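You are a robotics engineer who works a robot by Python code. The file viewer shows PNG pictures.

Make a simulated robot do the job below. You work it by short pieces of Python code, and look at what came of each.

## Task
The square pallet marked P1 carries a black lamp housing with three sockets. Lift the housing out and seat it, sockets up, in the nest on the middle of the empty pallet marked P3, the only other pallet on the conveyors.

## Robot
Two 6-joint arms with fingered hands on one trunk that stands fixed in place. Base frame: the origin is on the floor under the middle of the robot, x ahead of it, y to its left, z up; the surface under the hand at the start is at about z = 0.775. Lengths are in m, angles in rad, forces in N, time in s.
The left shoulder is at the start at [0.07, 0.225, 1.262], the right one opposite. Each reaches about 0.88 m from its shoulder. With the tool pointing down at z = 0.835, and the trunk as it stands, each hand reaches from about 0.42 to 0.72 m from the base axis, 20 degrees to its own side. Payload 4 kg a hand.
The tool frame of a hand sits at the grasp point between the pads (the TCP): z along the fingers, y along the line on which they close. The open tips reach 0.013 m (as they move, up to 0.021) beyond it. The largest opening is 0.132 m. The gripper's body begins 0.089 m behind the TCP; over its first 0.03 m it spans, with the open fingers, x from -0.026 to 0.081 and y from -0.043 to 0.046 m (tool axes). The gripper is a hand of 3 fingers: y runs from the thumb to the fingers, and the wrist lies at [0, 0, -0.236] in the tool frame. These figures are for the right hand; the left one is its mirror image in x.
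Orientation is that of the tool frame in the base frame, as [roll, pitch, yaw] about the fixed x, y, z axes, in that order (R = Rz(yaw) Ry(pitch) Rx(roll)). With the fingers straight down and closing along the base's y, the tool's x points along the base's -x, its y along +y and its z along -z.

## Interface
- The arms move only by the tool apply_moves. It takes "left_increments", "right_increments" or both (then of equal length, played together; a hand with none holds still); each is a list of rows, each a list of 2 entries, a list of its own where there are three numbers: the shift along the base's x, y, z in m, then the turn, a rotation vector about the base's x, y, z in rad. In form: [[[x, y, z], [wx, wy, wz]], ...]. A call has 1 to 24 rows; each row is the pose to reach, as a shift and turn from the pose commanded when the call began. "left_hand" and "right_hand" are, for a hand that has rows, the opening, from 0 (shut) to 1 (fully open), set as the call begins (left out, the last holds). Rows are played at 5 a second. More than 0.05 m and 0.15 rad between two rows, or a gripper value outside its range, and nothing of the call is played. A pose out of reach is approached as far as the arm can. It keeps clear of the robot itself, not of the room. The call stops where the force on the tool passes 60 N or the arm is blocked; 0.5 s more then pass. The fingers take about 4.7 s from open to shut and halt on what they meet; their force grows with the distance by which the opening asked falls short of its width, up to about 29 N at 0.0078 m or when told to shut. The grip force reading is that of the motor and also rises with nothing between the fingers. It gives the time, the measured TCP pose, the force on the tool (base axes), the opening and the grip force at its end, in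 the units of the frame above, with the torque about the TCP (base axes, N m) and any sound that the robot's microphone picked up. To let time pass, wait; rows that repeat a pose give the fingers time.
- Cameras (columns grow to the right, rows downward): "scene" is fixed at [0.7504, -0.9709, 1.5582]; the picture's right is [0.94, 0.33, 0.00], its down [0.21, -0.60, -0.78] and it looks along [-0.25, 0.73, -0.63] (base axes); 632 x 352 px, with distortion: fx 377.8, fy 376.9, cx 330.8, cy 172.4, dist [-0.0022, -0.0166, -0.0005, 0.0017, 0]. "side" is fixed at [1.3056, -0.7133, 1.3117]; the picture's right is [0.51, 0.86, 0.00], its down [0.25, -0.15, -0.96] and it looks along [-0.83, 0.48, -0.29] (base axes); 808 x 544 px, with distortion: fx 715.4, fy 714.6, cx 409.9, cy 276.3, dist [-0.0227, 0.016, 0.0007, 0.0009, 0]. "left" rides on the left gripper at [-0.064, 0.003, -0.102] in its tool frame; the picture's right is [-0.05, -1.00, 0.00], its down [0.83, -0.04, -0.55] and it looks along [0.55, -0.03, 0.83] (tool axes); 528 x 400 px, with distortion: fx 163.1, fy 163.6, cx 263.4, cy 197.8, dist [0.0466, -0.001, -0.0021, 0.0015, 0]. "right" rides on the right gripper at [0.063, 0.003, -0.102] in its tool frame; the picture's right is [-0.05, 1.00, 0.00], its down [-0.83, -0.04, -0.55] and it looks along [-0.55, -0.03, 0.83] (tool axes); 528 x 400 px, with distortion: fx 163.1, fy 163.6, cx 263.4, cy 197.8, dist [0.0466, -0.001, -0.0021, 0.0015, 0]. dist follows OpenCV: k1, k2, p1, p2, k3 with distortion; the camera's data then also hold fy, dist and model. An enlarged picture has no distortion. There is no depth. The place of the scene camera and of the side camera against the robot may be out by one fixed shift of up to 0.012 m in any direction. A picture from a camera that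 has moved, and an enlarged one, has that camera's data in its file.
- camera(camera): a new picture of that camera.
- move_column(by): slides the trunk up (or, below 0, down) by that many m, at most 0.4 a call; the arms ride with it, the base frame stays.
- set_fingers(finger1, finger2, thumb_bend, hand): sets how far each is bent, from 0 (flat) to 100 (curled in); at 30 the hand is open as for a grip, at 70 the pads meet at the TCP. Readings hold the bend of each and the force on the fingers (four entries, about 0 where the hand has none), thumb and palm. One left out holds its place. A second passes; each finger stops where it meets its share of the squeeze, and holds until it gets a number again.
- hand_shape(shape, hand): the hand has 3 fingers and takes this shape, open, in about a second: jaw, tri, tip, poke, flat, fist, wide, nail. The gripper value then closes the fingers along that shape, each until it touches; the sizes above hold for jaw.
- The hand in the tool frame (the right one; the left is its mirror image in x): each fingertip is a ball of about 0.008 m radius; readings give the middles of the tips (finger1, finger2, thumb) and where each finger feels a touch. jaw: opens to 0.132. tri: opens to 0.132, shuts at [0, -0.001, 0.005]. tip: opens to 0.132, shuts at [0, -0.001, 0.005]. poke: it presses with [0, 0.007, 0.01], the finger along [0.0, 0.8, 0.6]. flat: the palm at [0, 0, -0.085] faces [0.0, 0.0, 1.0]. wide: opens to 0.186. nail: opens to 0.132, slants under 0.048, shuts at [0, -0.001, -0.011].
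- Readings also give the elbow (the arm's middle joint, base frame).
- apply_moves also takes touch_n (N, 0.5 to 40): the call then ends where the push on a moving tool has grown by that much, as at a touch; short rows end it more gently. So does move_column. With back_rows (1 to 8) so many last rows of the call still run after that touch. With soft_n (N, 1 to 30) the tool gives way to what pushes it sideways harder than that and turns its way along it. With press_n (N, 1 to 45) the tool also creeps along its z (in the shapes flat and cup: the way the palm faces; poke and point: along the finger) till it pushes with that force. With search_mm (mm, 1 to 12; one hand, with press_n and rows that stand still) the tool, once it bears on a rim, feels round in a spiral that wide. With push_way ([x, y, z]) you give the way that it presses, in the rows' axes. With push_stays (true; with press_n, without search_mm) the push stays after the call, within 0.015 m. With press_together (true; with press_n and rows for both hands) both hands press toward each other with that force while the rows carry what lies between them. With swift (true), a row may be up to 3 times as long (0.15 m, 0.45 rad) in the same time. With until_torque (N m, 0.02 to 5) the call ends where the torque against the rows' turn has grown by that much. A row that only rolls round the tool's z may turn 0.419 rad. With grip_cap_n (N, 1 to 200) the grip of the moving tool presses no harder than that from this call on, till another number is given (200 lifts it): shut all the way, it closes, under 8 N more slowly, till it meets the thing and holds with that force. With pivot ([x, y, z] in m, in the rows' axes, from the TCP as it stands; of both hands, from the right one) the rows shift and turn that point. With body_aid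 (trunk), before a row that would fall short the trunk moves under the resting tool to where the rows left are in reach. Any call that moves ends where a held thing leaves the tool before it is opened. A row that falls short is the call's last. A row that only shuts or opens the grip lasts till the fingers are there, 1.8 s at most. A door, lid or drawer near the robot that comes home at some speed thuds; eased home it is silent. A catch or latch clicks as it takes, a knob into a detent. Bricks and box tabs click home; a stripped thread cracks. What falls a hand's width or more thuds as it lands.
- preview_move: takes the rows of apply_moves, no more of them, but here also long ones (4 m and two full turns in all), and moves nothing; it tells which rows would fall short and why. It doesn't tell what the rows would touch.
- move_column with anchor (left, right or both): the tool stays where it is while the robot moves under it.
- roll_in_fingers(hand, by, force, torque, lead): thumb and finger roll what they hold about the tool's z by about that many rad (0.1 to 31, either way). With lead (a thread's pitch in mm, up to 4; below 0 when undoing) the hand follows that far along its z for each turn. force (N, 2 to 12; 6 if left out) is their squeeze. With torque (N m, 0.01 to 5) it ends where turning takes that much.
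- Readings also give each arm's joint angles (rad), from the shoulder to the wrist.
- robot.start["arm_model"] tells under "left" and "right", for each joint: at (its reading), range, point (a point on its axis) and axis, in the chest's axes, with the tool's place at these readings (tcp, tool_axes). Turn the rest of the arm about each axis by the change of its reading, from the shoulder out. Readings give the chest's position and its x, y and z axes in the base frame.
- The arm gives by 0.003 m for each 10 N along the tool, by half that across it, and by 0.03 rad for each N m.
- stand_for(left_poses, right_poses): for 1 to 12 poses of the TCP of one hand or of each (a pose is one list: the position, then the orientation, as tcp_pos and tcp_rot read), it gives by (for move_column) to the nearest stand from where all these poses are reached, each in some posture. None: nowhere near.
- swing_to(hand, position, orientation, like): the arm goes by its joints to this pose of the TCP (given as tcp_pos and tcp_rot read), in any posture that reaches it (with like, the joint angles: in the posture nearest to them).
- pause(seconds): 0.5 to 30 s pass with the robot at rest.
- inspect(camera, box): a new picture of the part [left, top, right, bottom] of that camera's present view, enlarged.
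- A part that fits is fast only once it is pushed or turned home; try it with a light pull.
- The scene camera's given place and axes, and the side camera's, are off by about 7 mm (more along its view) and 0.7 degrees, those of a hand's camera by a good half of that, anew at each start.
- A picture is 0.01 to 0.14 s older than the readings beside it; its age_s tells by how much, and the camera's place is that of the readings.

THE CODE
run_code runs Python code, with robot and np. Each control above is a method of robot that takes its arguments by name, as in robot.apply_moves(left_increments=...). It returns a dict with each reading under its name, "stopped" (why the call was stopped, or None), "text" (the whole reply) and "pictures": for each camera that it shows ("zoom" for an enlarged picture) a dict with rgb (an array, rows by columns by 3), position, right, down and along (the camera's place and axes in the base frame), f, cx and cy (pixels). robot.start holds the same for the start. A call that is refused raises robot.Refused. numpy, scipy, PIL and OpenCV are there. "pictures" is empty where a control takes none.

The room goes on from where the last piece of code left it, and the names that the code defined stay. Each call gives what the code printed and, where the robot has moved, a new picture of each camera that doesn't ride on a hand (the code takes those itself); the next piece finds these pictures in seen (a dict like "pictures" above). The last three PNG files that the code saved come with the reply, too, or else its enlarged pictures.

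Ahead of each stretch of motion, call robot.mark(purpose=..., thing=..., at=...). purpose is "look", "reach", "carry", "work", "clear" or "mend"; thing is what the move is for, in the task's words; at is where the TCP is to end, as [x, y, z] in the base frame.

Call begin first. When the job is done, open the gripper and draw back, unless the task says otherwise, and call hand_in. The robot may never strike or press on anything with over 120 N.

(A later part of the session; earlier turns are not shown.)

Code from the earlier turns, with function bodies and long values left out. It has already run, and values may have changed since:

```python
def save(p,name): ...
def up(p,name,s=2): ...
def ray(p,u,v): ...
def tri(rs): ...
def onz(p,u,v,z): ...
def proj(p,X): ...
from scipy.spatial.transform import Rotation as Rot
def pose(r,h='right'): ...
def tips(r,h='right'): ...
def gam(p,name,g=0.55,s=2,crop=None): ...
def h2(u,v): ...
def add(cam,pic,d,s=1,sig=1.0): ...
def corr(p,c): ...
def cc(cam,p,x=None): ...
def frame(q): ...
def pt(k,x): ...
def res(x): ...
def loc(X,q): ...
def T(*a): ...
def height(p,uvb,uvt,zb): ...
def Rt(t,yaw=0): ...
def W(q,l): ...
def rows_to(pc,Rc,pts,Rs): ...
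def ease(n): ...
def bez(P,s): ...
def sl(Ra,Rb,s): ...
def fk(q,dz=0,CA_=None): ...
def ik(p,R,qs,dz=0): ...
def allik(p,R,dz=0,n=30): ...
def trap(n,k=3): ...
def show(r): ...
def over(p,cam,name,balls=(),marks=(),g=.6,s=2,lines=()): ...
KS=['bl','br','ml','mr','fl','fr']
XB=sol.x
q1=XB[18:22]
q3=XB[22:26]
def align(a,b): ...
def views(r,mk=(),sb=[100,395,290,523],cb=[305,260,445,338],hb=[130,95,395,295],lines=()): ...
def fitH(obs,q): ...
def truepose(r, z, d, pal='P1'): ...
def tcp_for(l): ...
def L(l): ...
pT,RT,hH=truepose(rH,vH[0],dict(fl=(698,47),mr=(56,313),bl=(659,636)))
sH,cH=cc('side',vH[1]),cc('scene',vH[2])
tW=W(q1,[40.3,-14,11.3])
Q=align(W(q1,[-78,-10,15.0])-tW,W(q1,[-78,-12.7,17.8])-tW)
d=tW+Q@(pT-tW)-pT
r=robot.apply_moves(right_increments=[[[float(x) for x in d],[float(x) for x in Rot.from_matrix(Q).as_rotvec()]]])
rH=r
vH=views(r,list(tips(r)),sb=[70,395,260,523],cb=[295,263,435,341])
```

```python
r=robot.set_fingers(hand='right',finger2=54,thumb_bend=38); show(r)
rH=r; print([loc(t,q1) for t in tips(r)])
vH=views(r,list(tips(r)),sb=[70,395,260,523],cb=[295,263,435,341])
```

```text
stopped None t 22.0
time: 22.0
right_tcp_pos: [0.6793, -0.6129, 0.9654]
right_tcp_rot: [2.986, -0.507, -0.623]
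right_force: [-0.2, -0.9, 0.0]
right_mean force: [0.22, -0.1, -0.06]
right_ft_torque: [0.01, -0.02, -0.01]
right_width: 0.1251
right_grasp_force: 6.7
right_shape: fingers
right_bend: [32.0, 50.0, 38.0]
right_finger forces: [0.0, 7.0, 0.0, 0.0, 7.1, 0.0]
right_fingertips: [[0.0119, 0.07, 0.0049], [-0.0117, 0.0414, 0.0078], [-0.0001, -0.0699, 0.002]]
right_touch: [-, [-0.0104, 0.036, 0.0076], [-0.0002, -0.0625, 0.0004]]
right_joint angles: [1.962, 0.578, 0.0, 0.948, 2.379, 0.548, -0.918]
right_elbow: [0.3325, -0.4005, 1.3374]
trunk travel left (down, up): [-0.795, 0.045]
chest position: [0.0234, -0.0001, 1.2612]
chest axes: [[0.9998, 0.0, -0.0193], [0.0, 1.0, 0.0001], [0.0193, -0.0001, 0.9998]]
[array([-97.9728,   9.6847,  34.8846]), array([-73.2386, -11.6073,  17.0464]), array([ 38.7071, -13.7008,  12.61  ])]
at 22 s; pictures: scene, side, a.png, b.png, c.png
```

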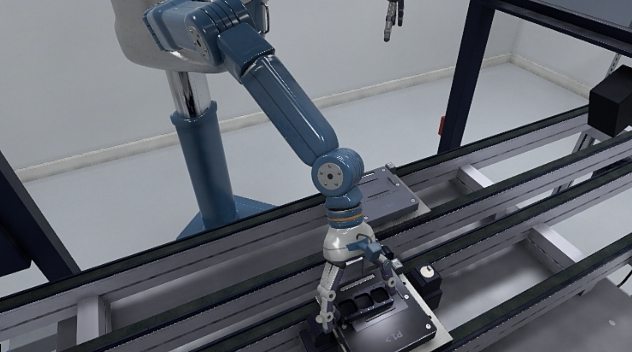

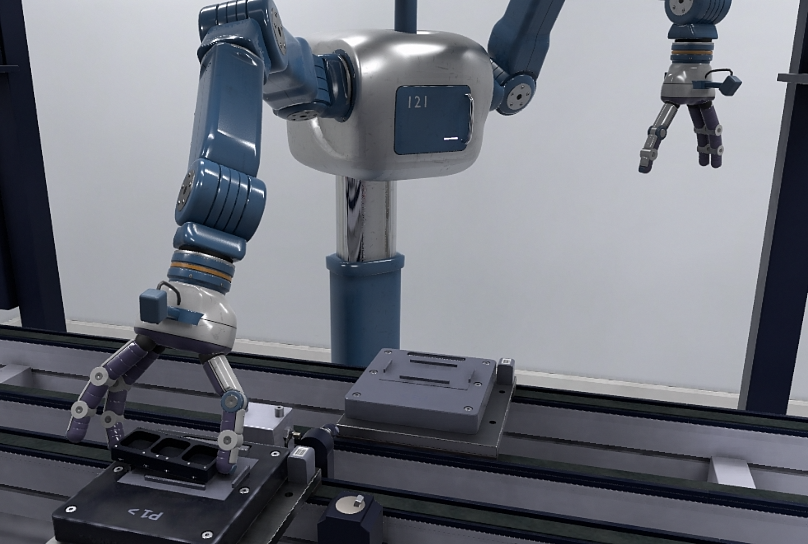

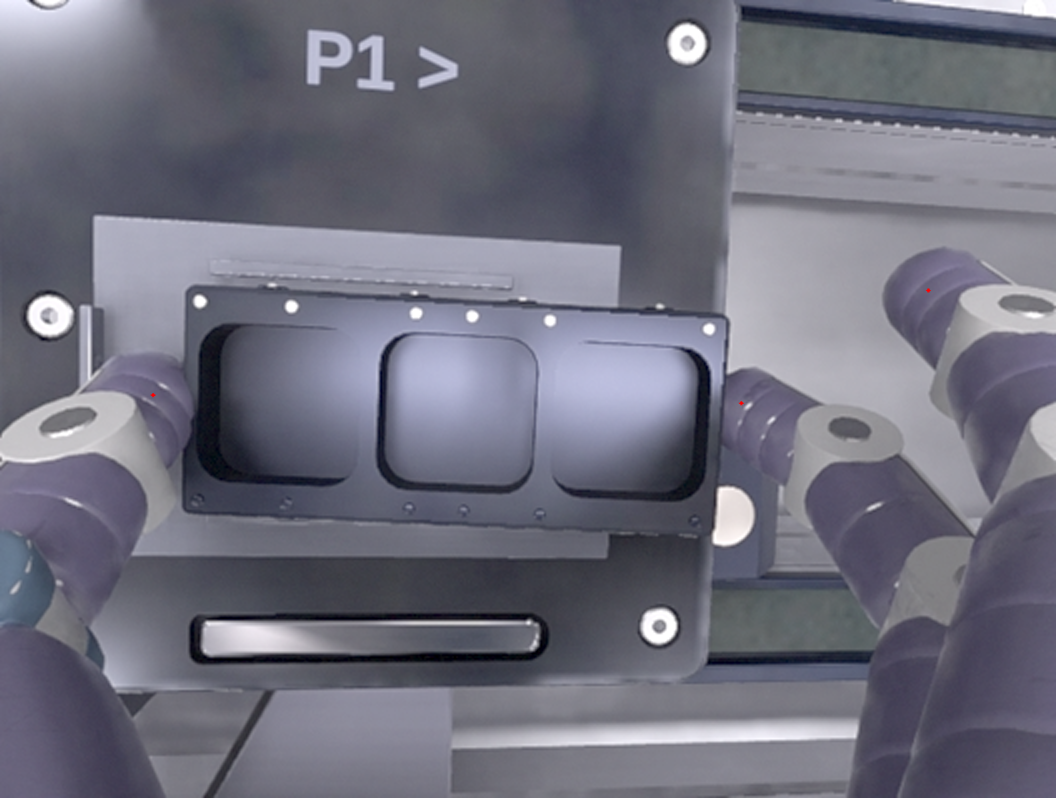

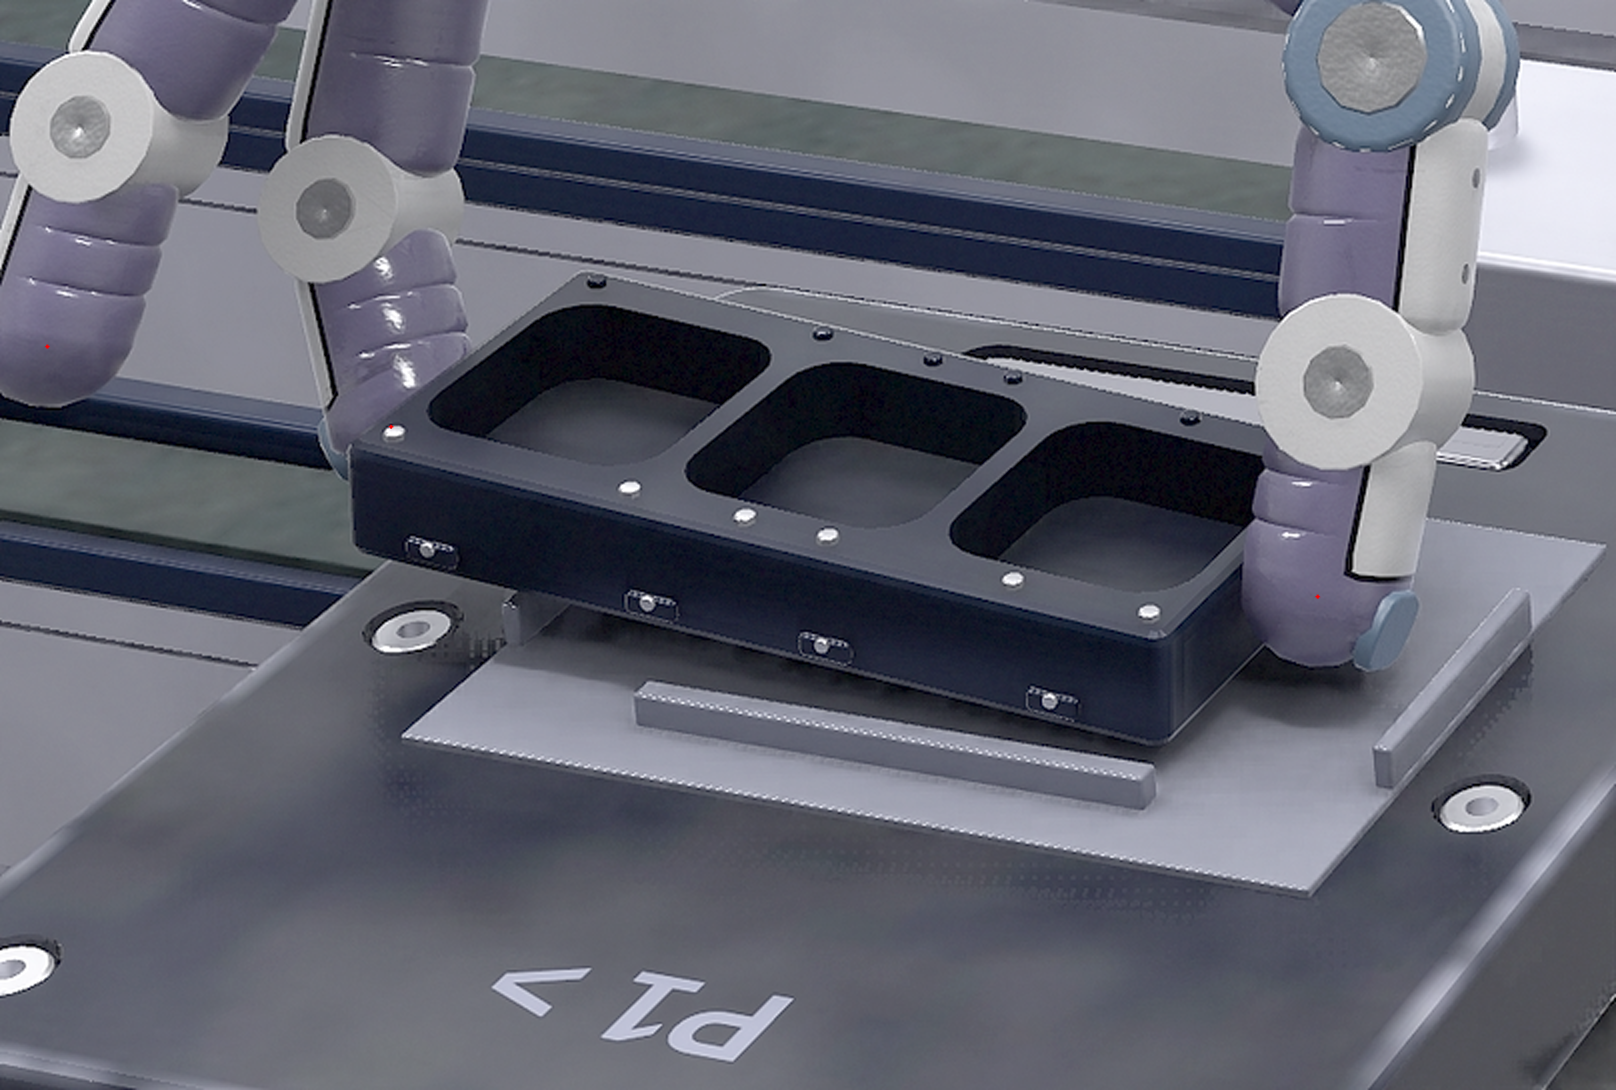

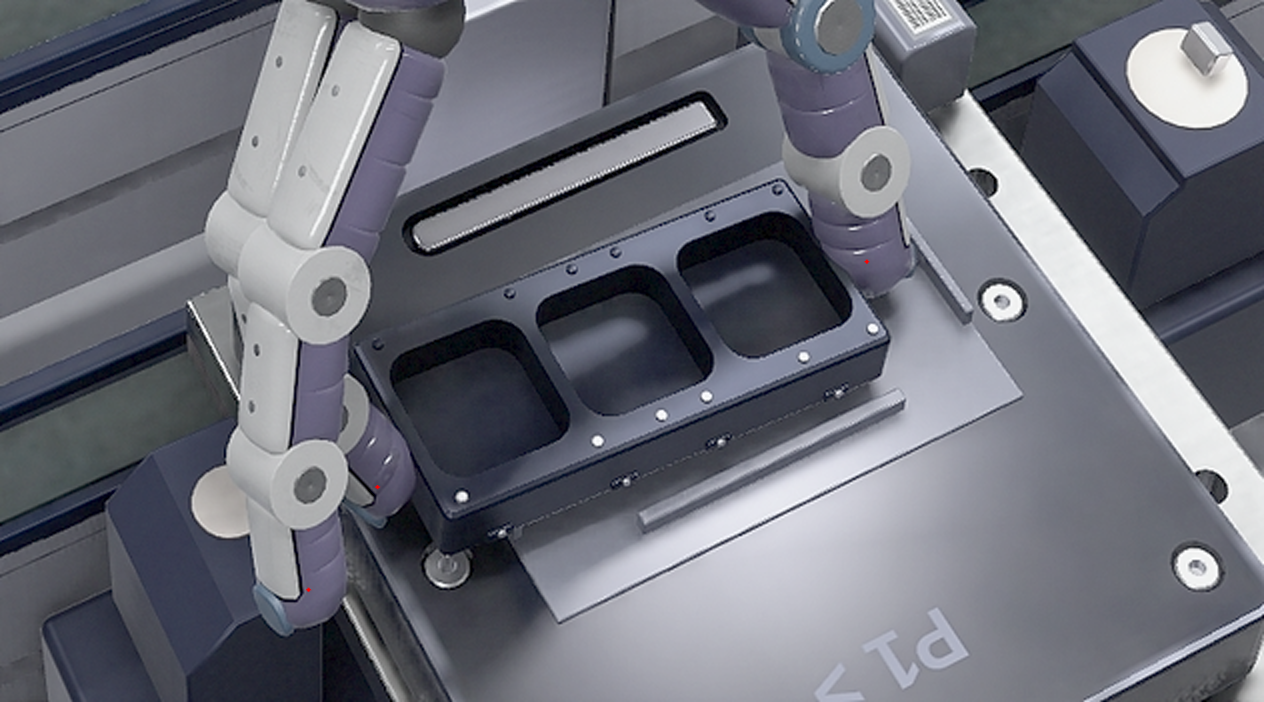

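```python
sH,cH=cc('side',vH[1]),cc('scene',vH[2])
pT,RT,hH=truepose(rH,vH[0],dict(fl=(687,43),mr=(49,315),bl=(658,626)))
H=fitH([(sH,dict(fl=(394,432),fr=(1149,611),bl=(597,281))),(cH,dict(fl=(461,496),fr=(873,328),bl=(378,344),br=(777,189)))],q1)
for l in ([49.15,0,0],[-49.15,0,0]): print(l,H(l))
print([loc(t,q1) for t in np.array(rH['right_fingertips'])@RT.T+pT],loc(T((sH,(1321,586)),(cH,(866,254)))[0],q1))
# housing in tool frame
Hc=W(q1,H([0,0,0])); Hax=np.stack([(W(q1,H(e))-Hc)*1000 for e in np.eye(3)],1)
Hc_t=RT.T@(Hc-pT); Hax_t=RT.T@Hax
def blobs(z,uvs,rad=5):
    g=np.asarray(z['rgb']).astype(float).mean(2); out=[]
    for uv in uvs:
        u,v=h2(*uv)
        for it in range(3):
            i,j=int(round(u)),int(round(v)); w=g[j-rad:j+rad+1,i-rad:i+rad+1]; w=np.clip(w-(w.max()+np.median(w))/2,0,None)
            yy,xx=np.mgrid[j-rad:j+rad+1,i-rad:i+rad+1]; u,v=(w*xx).sum()/w.sum(),(w*yy).sum()/w.sum()
        out.append((u*2+.5,v*2+.5))
    return np.array(out)
PU=[(200,301),(291,306),(416,313),(472,316),(550,320),(709,328)]
b0=blobs(vH[0],PU)
Rend=Rot.from_rotvec(Rot.from_matrix(frame(q3)[1]@Hax.T).as_rotvec()).as_matrix()@RT
G3=W(q3,[2.3,-14.3,17.5])-Rend@Hc_t
robot.mark(purpose='carry',thing='black lamp housing',at=[float(x) for x in G3])
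r=robot.apply_moves(right_increments=[[[0,0,z],[0,0,0]] for z in (.002,.006,.011,.015)]); show(r)
rI=r
vI=views(r,(),sb=[70,385,260,513],cb=[295,258,435,336]); print(blobs(vI[0],PU)-b0)
```

```text
pose corr [-0.0004  0.0005  0.0003  0.0001 -0.0012  0.002 ] 0.8180055922478329
housing pins centre [-16.5477 -15.7344  21.8618] rot deg [0.787  3.993  0.7984] rms 0.19399318867265242
[49.15, 0, 0] [ 31.8723 -15.1732  17.6324]
[-49.15, 0, 0] [-66.1795 -16.5888  24.4677]
[array([-97.8553,   9.1818,  35.1086]), array([-73.148 , -12.1457,  17.2755]), array([ 38.7971, -14.4613,  12.9377])] [ 38.9959 -14.4453  13.5758]
stopped None t 23.1
time: 23.1
right_tcp_pos: [0.6782, -0.6115, 0.9815]
right_tcp_rot: [2.983, -0.505, -0.624]
right_force: [0.8, -0.5, -0.1]
right_ft_torque: [-0.04, -0.04, 0.0]
right_width: 0.1254
right_grasp_force: 6.7
right_shape: fingers
right_bend: [32.0, 50.0, 38.0]
right_finger forces: [0.0, 6.9, 0.1, 0.0, 7.0, 0.0]
right_fingertips: [[0.0119, 0.07, 0.0049], [-0.0117, 0.0414, 0.0078], [-0.0005, -0.0689, 0.0026]]
right_touch: [-, [-0.0109, 0.036, 0.008], [-0.0013, -0.0629, 0.0013]]
right_joint angles: [1.998, 0.583, 0.0, 0.962, 2.367, 0.569, -0.922]
right_elbow: [0.3279, -0.4033, 1.3492]
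right joints allow a turn about the tool's z of: [4.014, -1.92]
trunk travel left (down, up): [-0.795, 0.045]
chest position: [0.0234, 0.0, 1.2612]
chest axes: [[0.9998, 0.0, -0.0192], [0.0, 1.0, 0.0], [0.0192, 0.0, 0.9998]]
[[ 0.8892  0.0689]
 [ 1.2484 -0.2469]
 [ 0.5601 -0.2793]
 [ 0.7418  0.0296]
 [ 0.753  -0.1561]
 [ 1.2592 -0.02  ]]
at 23 s; pictures: scene, side, a.png, b.png, c.png
```

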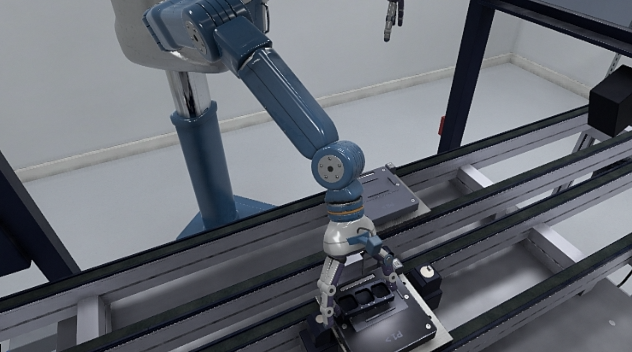

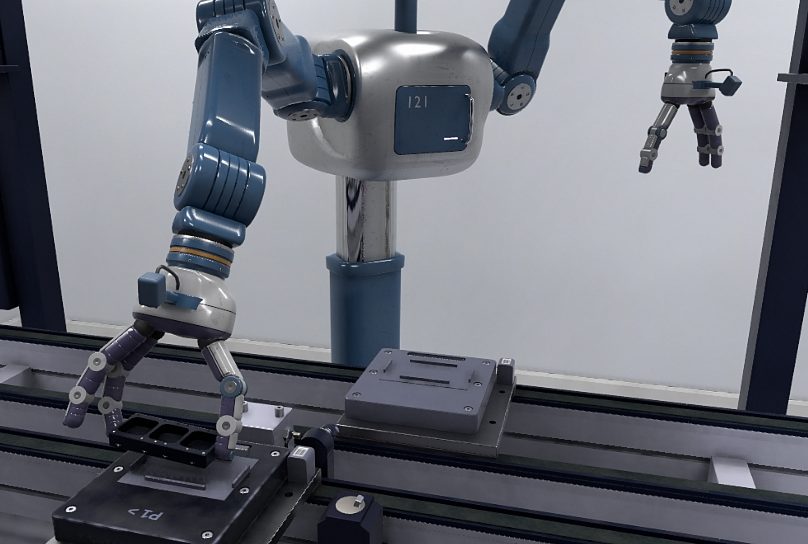

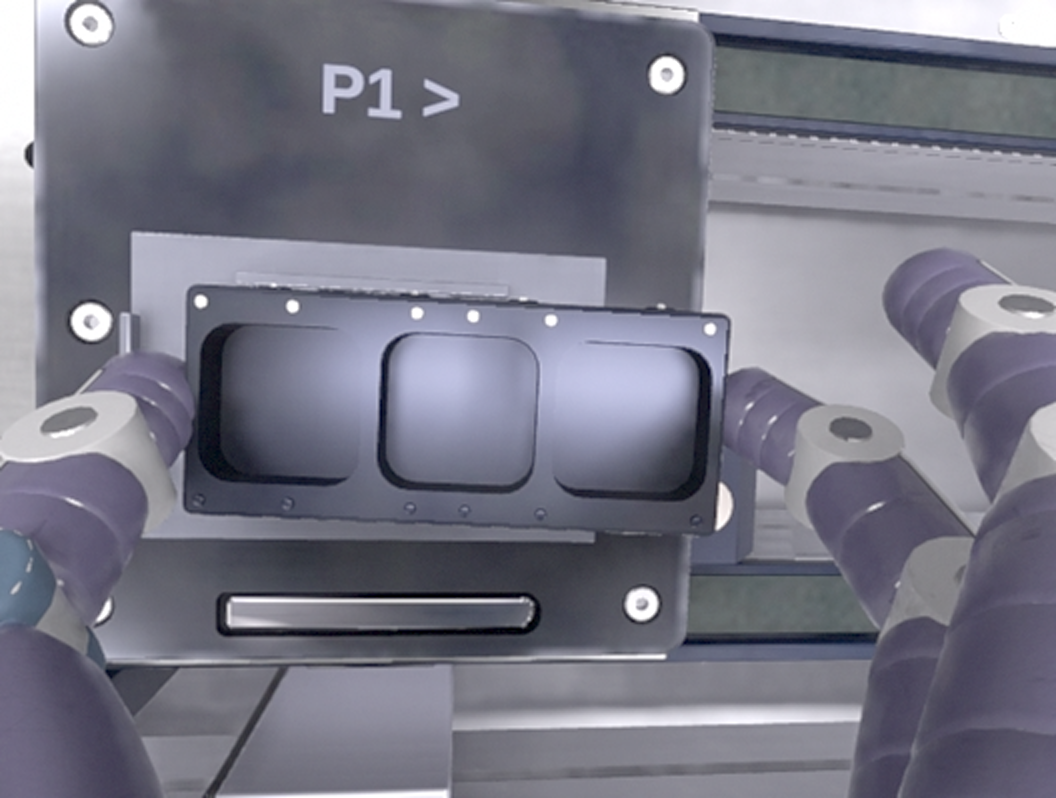

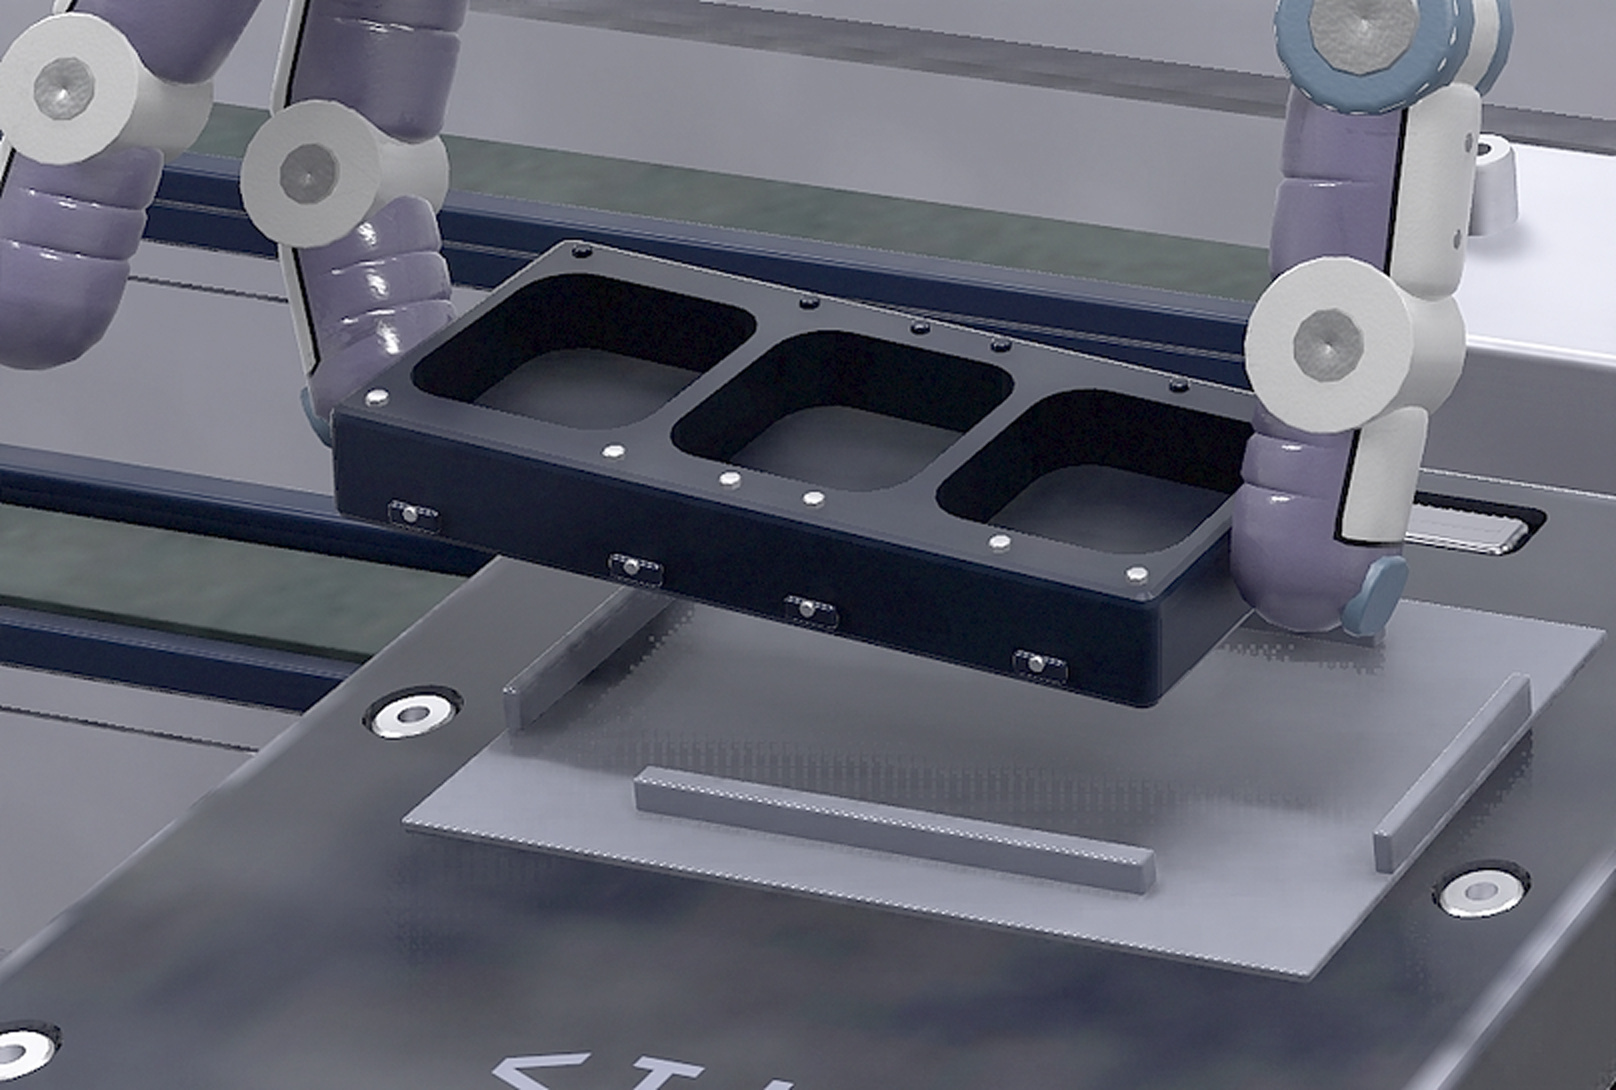

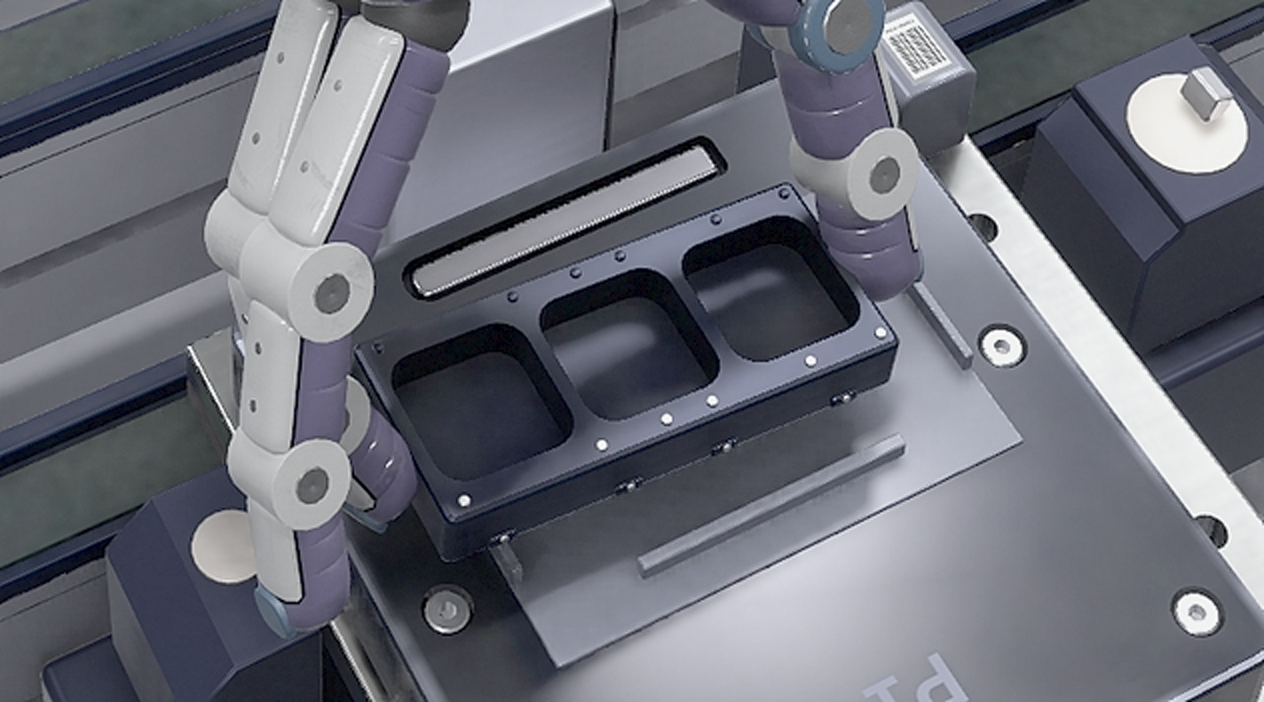

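```python
pT,RT,_=truepose(rI,vI[0],dict(fr=(90,23),fl=(666,75),mr=(90,322),bl=(641,604)))
F3=frame(q3)[1]
tilt=np.radians(1.6)
Hgoal=F3@Rot.from_rotvec([0,tilt,0]).as_matrix()
Rend=Rot.from_matrix(Hgoal@Hax_t.T).as_matrix()
hov=W(q3,[2.5,-14.3,29])-Rend@Hc_t
print([loc(t,q3) for t in np.array(rI['right_fingertips'])@Rend.T+hov])
n=17; ss=ease(n)
pts=[bez([pT,pT+(hov-pT)*.1+[0,0,.04],hov-(hov-pT)*.1+[0,0,.045],hov],s) for s in ss]; Rs=[sl(RT,Rend,s) for s in ss]
print(np.linalg.norm(np.diff(np.array([pT]+pts),axis=0),axis=1)); print([round(float(loc(R@Hc_t+p,q1)[2]-13.5)) for p,R in zip(pts,Rs)])
rows=rows_to(pT,RT,pts,Rs)
pv=robot.preview_move(right_increments=rows)['text']; print(pv)
assert 'every row is in reach' in pv
r=robot.apply_moves(right_increments=rows); show(r); rJ=r
mk3=[pt(('P3',k),XB) for k in KS]
vJ=views(r,mk3,sb=[352,315,502,416],cb=[320,152,440,219]); print(blobs(vJ[0],PU)-b0)
```

```text
pose corr [-0.0001  0.0006 -0.     -0.0014 -0.      0.0007] 1.1072936173857653
[array([-78.3578,  12.0427,  39.326 ]), array([-53.2307,  -9.8662,  22.8349]), array([ 57.6918, -13.7025,  22.5941])]
[0.0016 0.0048 0.0089 0.0143 0.0206 0.0272 0.033  0.0369 0.0383 0.037
 0.0331 0.0275 0.021  0.0147 0.0094 0.0052 0.0017]
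[24, 28, 32, 37, 43, 47, 50, 51, 51, 48, 44, 38, 32, 26, 20, 17, 15]
every row is in reach
right fingertips at the last pose, as now bent (base frame): [[0.583, -0.357, 0.98], [0.585, -0.323, 0.964], [0.662, -0.242, 0.964]]
stopped None t 27.5
time: 27.5
right_tcp_pos: [0.6161, -0.2942, 0.9727]
right_tcp_rot: [3.037, -0.5, -0.636]
right_force: [0.2, -0.8, -1.0]
right_ft_torque: [-0.01, 0.04, -0.01]
right_width: 0.1196
right_grasp_force: 9.7
right_shape: fingers
right_bend: [32.0, 46.0, 39.0]
right_finger forces: [0.0, 9.7, 0.0, 0.0, 9.7, 0.0]
right_fingertips: [[0.0119, 0.07, 0.0049], [-0.0122, 0.0465, 0.0062], [0.0, -0.0638, 0.003]]
right_touch: [-, [-0.0111, 0.0401, 0.0075], [-0.0011, -0.057, 0.0022]]
right_joint angles: [2.279, -0.059, 0.0, 1.758, 2.005, 0.394, 0.19]
right_elbow: [0.3324, -0.2087, 1.4464]
right joints allow a turn about the tool's z of: [2.793, -3.142]
trunk travel left (down, up): [-0.795, 0.045]
chest position: [0.0234, 0.0, 1.2612]
chest axes: [[0.9998, 0.0, -0.0192], [0.0, 1.0, 0.0], [0.0192, 0.0, 0.9998]]
[[-21.224   10.7397]
 [  2.391    8.1504]
 [ 26.6155  -4.1525]
 [ 11.8694 -23.0803]
 [  2.1704 -23.6459]
 [  3.052  -26.5947]]
at 28 s; pictures: scene, side, a.png, b.png, c.png
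```

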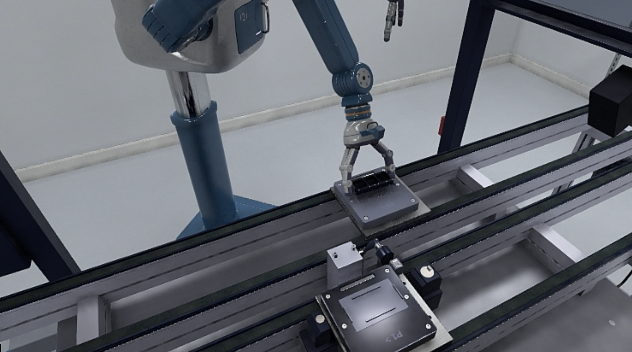

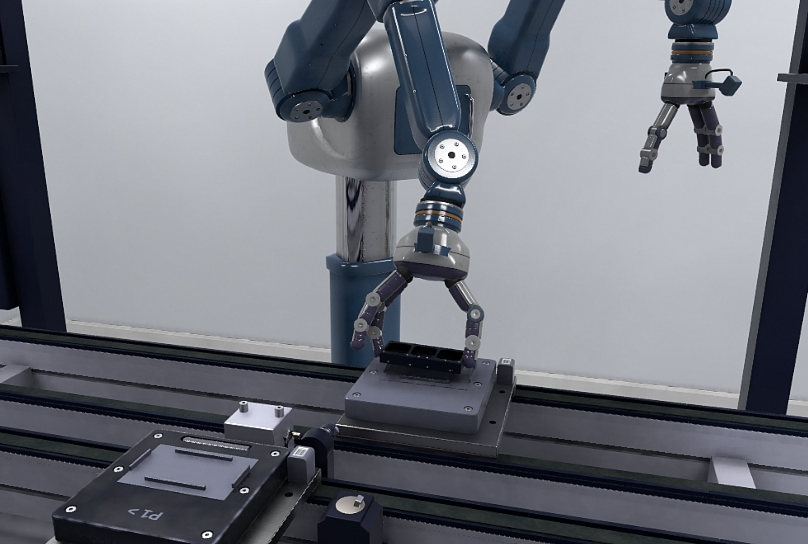

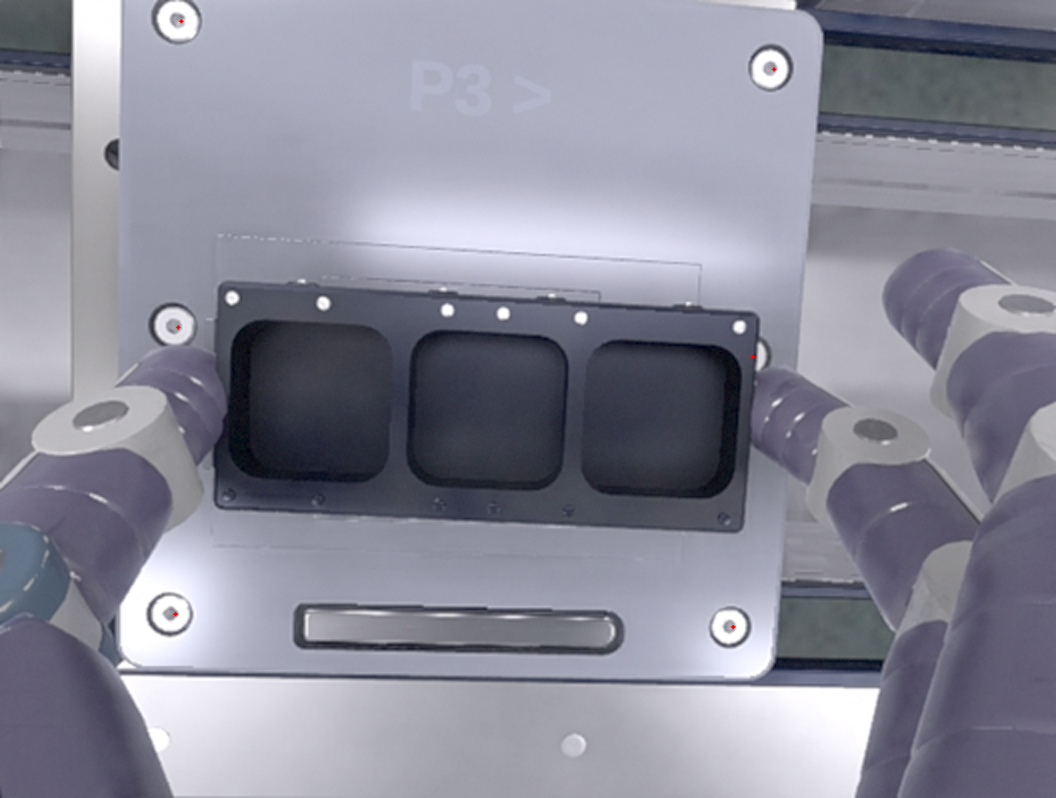

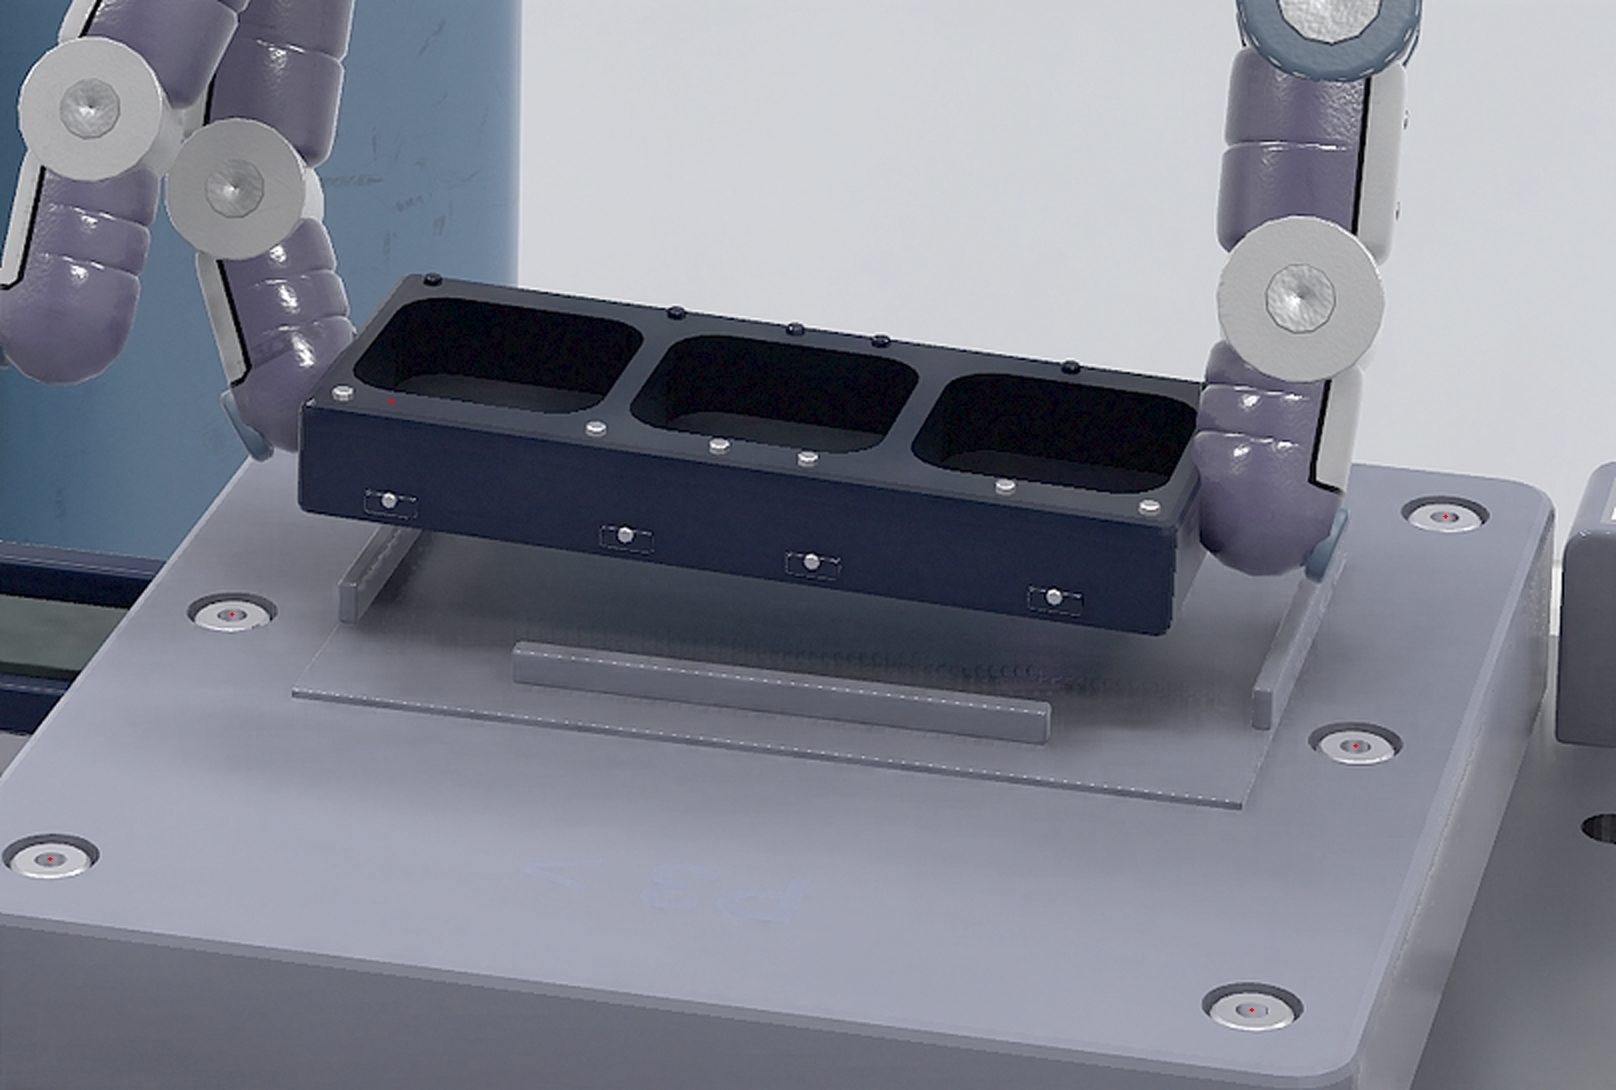

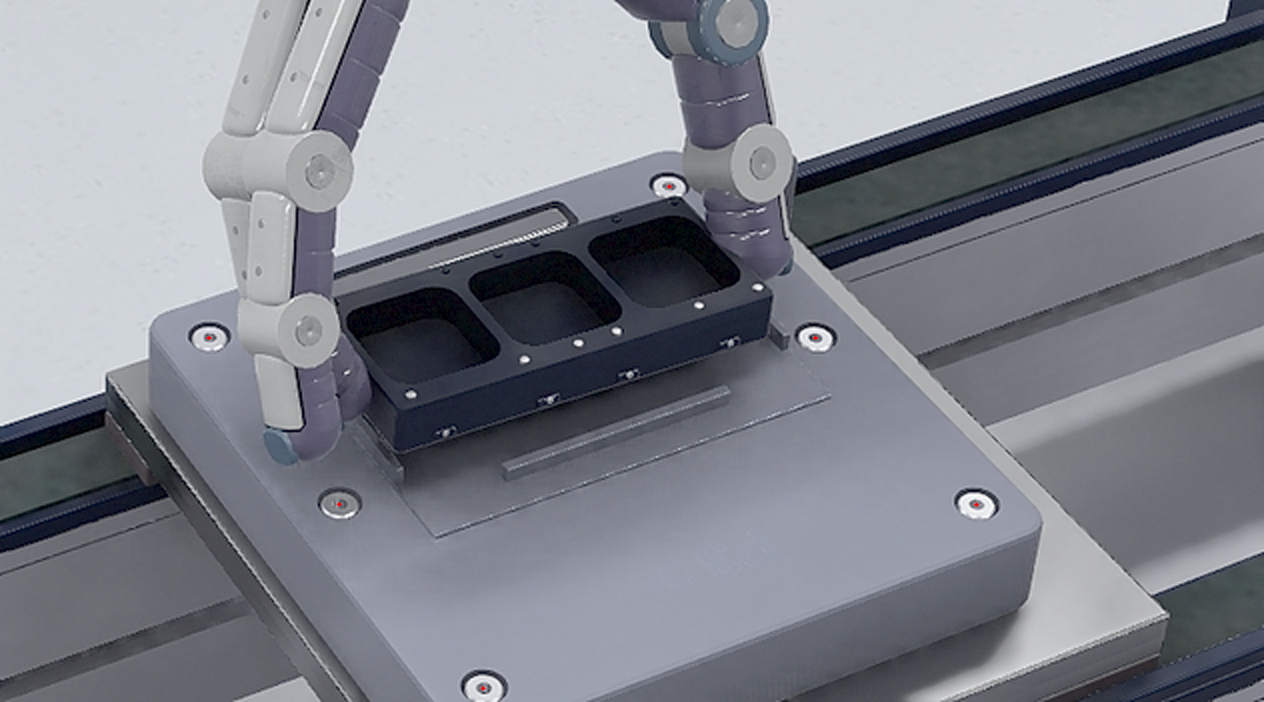

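```python
sJ,cJ=cc('side',vJ[1]),cc('scene',vJ[2])
pT,RT,hJ=truepose(rJ,vJ[0],dict(fr=(177,20),fl=(770,68),mr=(173,326),br=(170,613),bl=(730,626)),'P3')
H=fitH([(sJ,dict(fl=(343,392),fr=(1150,505),bl=(433,278))),(cJ,dict(fl=(410,394),fr=(758,287),br=(675,203)))],q3)
H=fitH([(sJ,dict(fl=(343,392),fr=(1150,505),bl=(433,278))),(cJ,dict(fl=(410,394),fr=(758,287),br=(675,203))),(hJ,dict(fr=(232,298),fl=(739,327),br=(229,496),bl=(724,518)))],q3)
for l in ([0,0,0],[49.15,0,-13.5],[-49.15,0,-13.5],[0,20.7,-13.5],[0,-20.7,-13.5]): print(l,H(l))
print([loc(t,q3) for t in np.array(rJ['right_fingertips'])@RT.T+pT])
PU=[(232,298),(323,303),(447,310),(503,313),(581,317),(739,327)]; b0=blobs(vJ[0],PU)
z=robot.inspect(camera='right',box=[130,95,395,295])['pictures']['zoom']; print(blobs(z,PU)-b0)
```

```text
pose corr [-0.0008 -0.0004 -0.0001 -0.0017 -0.0015  0.0002] 1.6701871035052092
housing pins centre [ -3.8985 -13.0003  29.0332] rot deg [0.5721 1.7646 0.3703] rms 0.33326340462778326
housing pins centre [ -3.9835 -13.24    28.9278] rot deg [0.5714 1.8321 0.2669] rms 0.3916721929982187
[0, 0, 0] [ -4.5597 -13.3842  28.0943]
[49.15, 0, -13.5] [ 44.1327 -13.0139  13.0317]
[-49.15, 0, -13.5] [-54.116  -13.4874  16.1721]
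[0, 20.7, -13.5] [-5.0847  7.4481 14.8098]
[0, -20.7, -13.5] [ -4.8985 -33.9494  14.394 ]
[array([-80.5634,  10.8879,  39.0769]), array([-60.4132, -11.6241,  24.1798]), array([ 50.5847, -13.1843,  22.6953])]
[[-0.0267 -0.0098]
 [-0.0057  0.0351]
 [-0.0297  0.0028]
 [-0.0183 -0.027 ]
 [-0.0229  0.0064]
 [ 0.01    0.0639]]
at 28 s; pictures: 120_zoom.png
```

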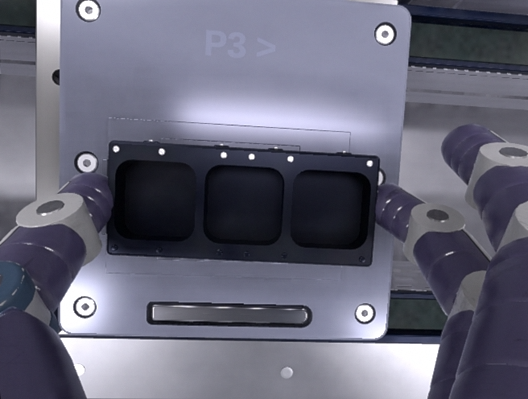

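```python
cW=W(q3,H([0,0,-13.5]))
def row3(l,rv=(0,0,0)):
    Q=Rot.from_rotvec(F3@np.radians(rv)); d=cW+Q.apply(pT-cW)-pT+F3@np.array(l)/1000
    return [[float(x) for x in d],[float(x) for x in Q.as_rotvec()]]
rv=np.array([-.5,-.7,-.3])
robot.mark(purpose='carry',thing='black lamp housing',at=[float(x) for x in pT+row3([7.3,-1,-10.5],rv)[0]])
r=robot.apply_moves(right_increments=[row3([3,-.4,-1.3],rv*.4),row3([6.2,-.9,-3.6],rv*.85),row3([7.3,-1,-6.3],rv)]); show(r); rK=r
vK=views(r,mk3,sb=[352,315,502,416],cb=[320,152,440,219]); print(blobs(vK[0],PU)-b0)
```

```text
stopped None t 28.6
time: 28.6
right_tcp_pos: [0.6205, -0.2895, 0.9671]
right_tcp_rot: [3.02, -0.507, -0.627]
right_force: [0.2, -0.6, 0.6]
right_ft_torque: [0.0, 0.02, -0.02]
right_width: 0.1196
right_grasp_force: 9.9
right_shape: fingers
right_bend: [32.0, 46.0, 39.0]
right_finger forces: [0.0, 9.6, 0.0, 0.0, 9.8, 0.0]
right_fingertips: [[0.0119, 0.07, 0.0049], [-0.0122, 0.0465, 0.0062], [0.0, -0.0638, 0.003]]
right_touch: [-, [-0.0114, 0.0411, 0.0067], [-0.001, -0.0571, 0.002]]
right_joint angles: [2.253, -0.087, 0.0, 1.728, 2.028, 0.407, 0.188]
right_elbow: [0.3375, -0.195, 1.4417]
right joints allow a turn about the tool's z of: [2.793, -3.142]
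trunk travel left (down, up): [-0.795, 0.045]
chest position: [0.0233, 0.0, 1.2612]
chest axes: [[0.9998, 0.0, -0.0192], [0.0, 1.0, 0.0], [0.0192, 0.0, 0.9998]]
[[-0.0278 -0.0213]
 [ 0.0033  0.1213]
 [-0.0353  0.016 ]
 [-0.0472 -0.1201]
 [-0.0299 -0.0217]
 [ 0.0487  0.118 ]]
at 29 s; pictures: scene, side, a.png, b.png, c.png
```

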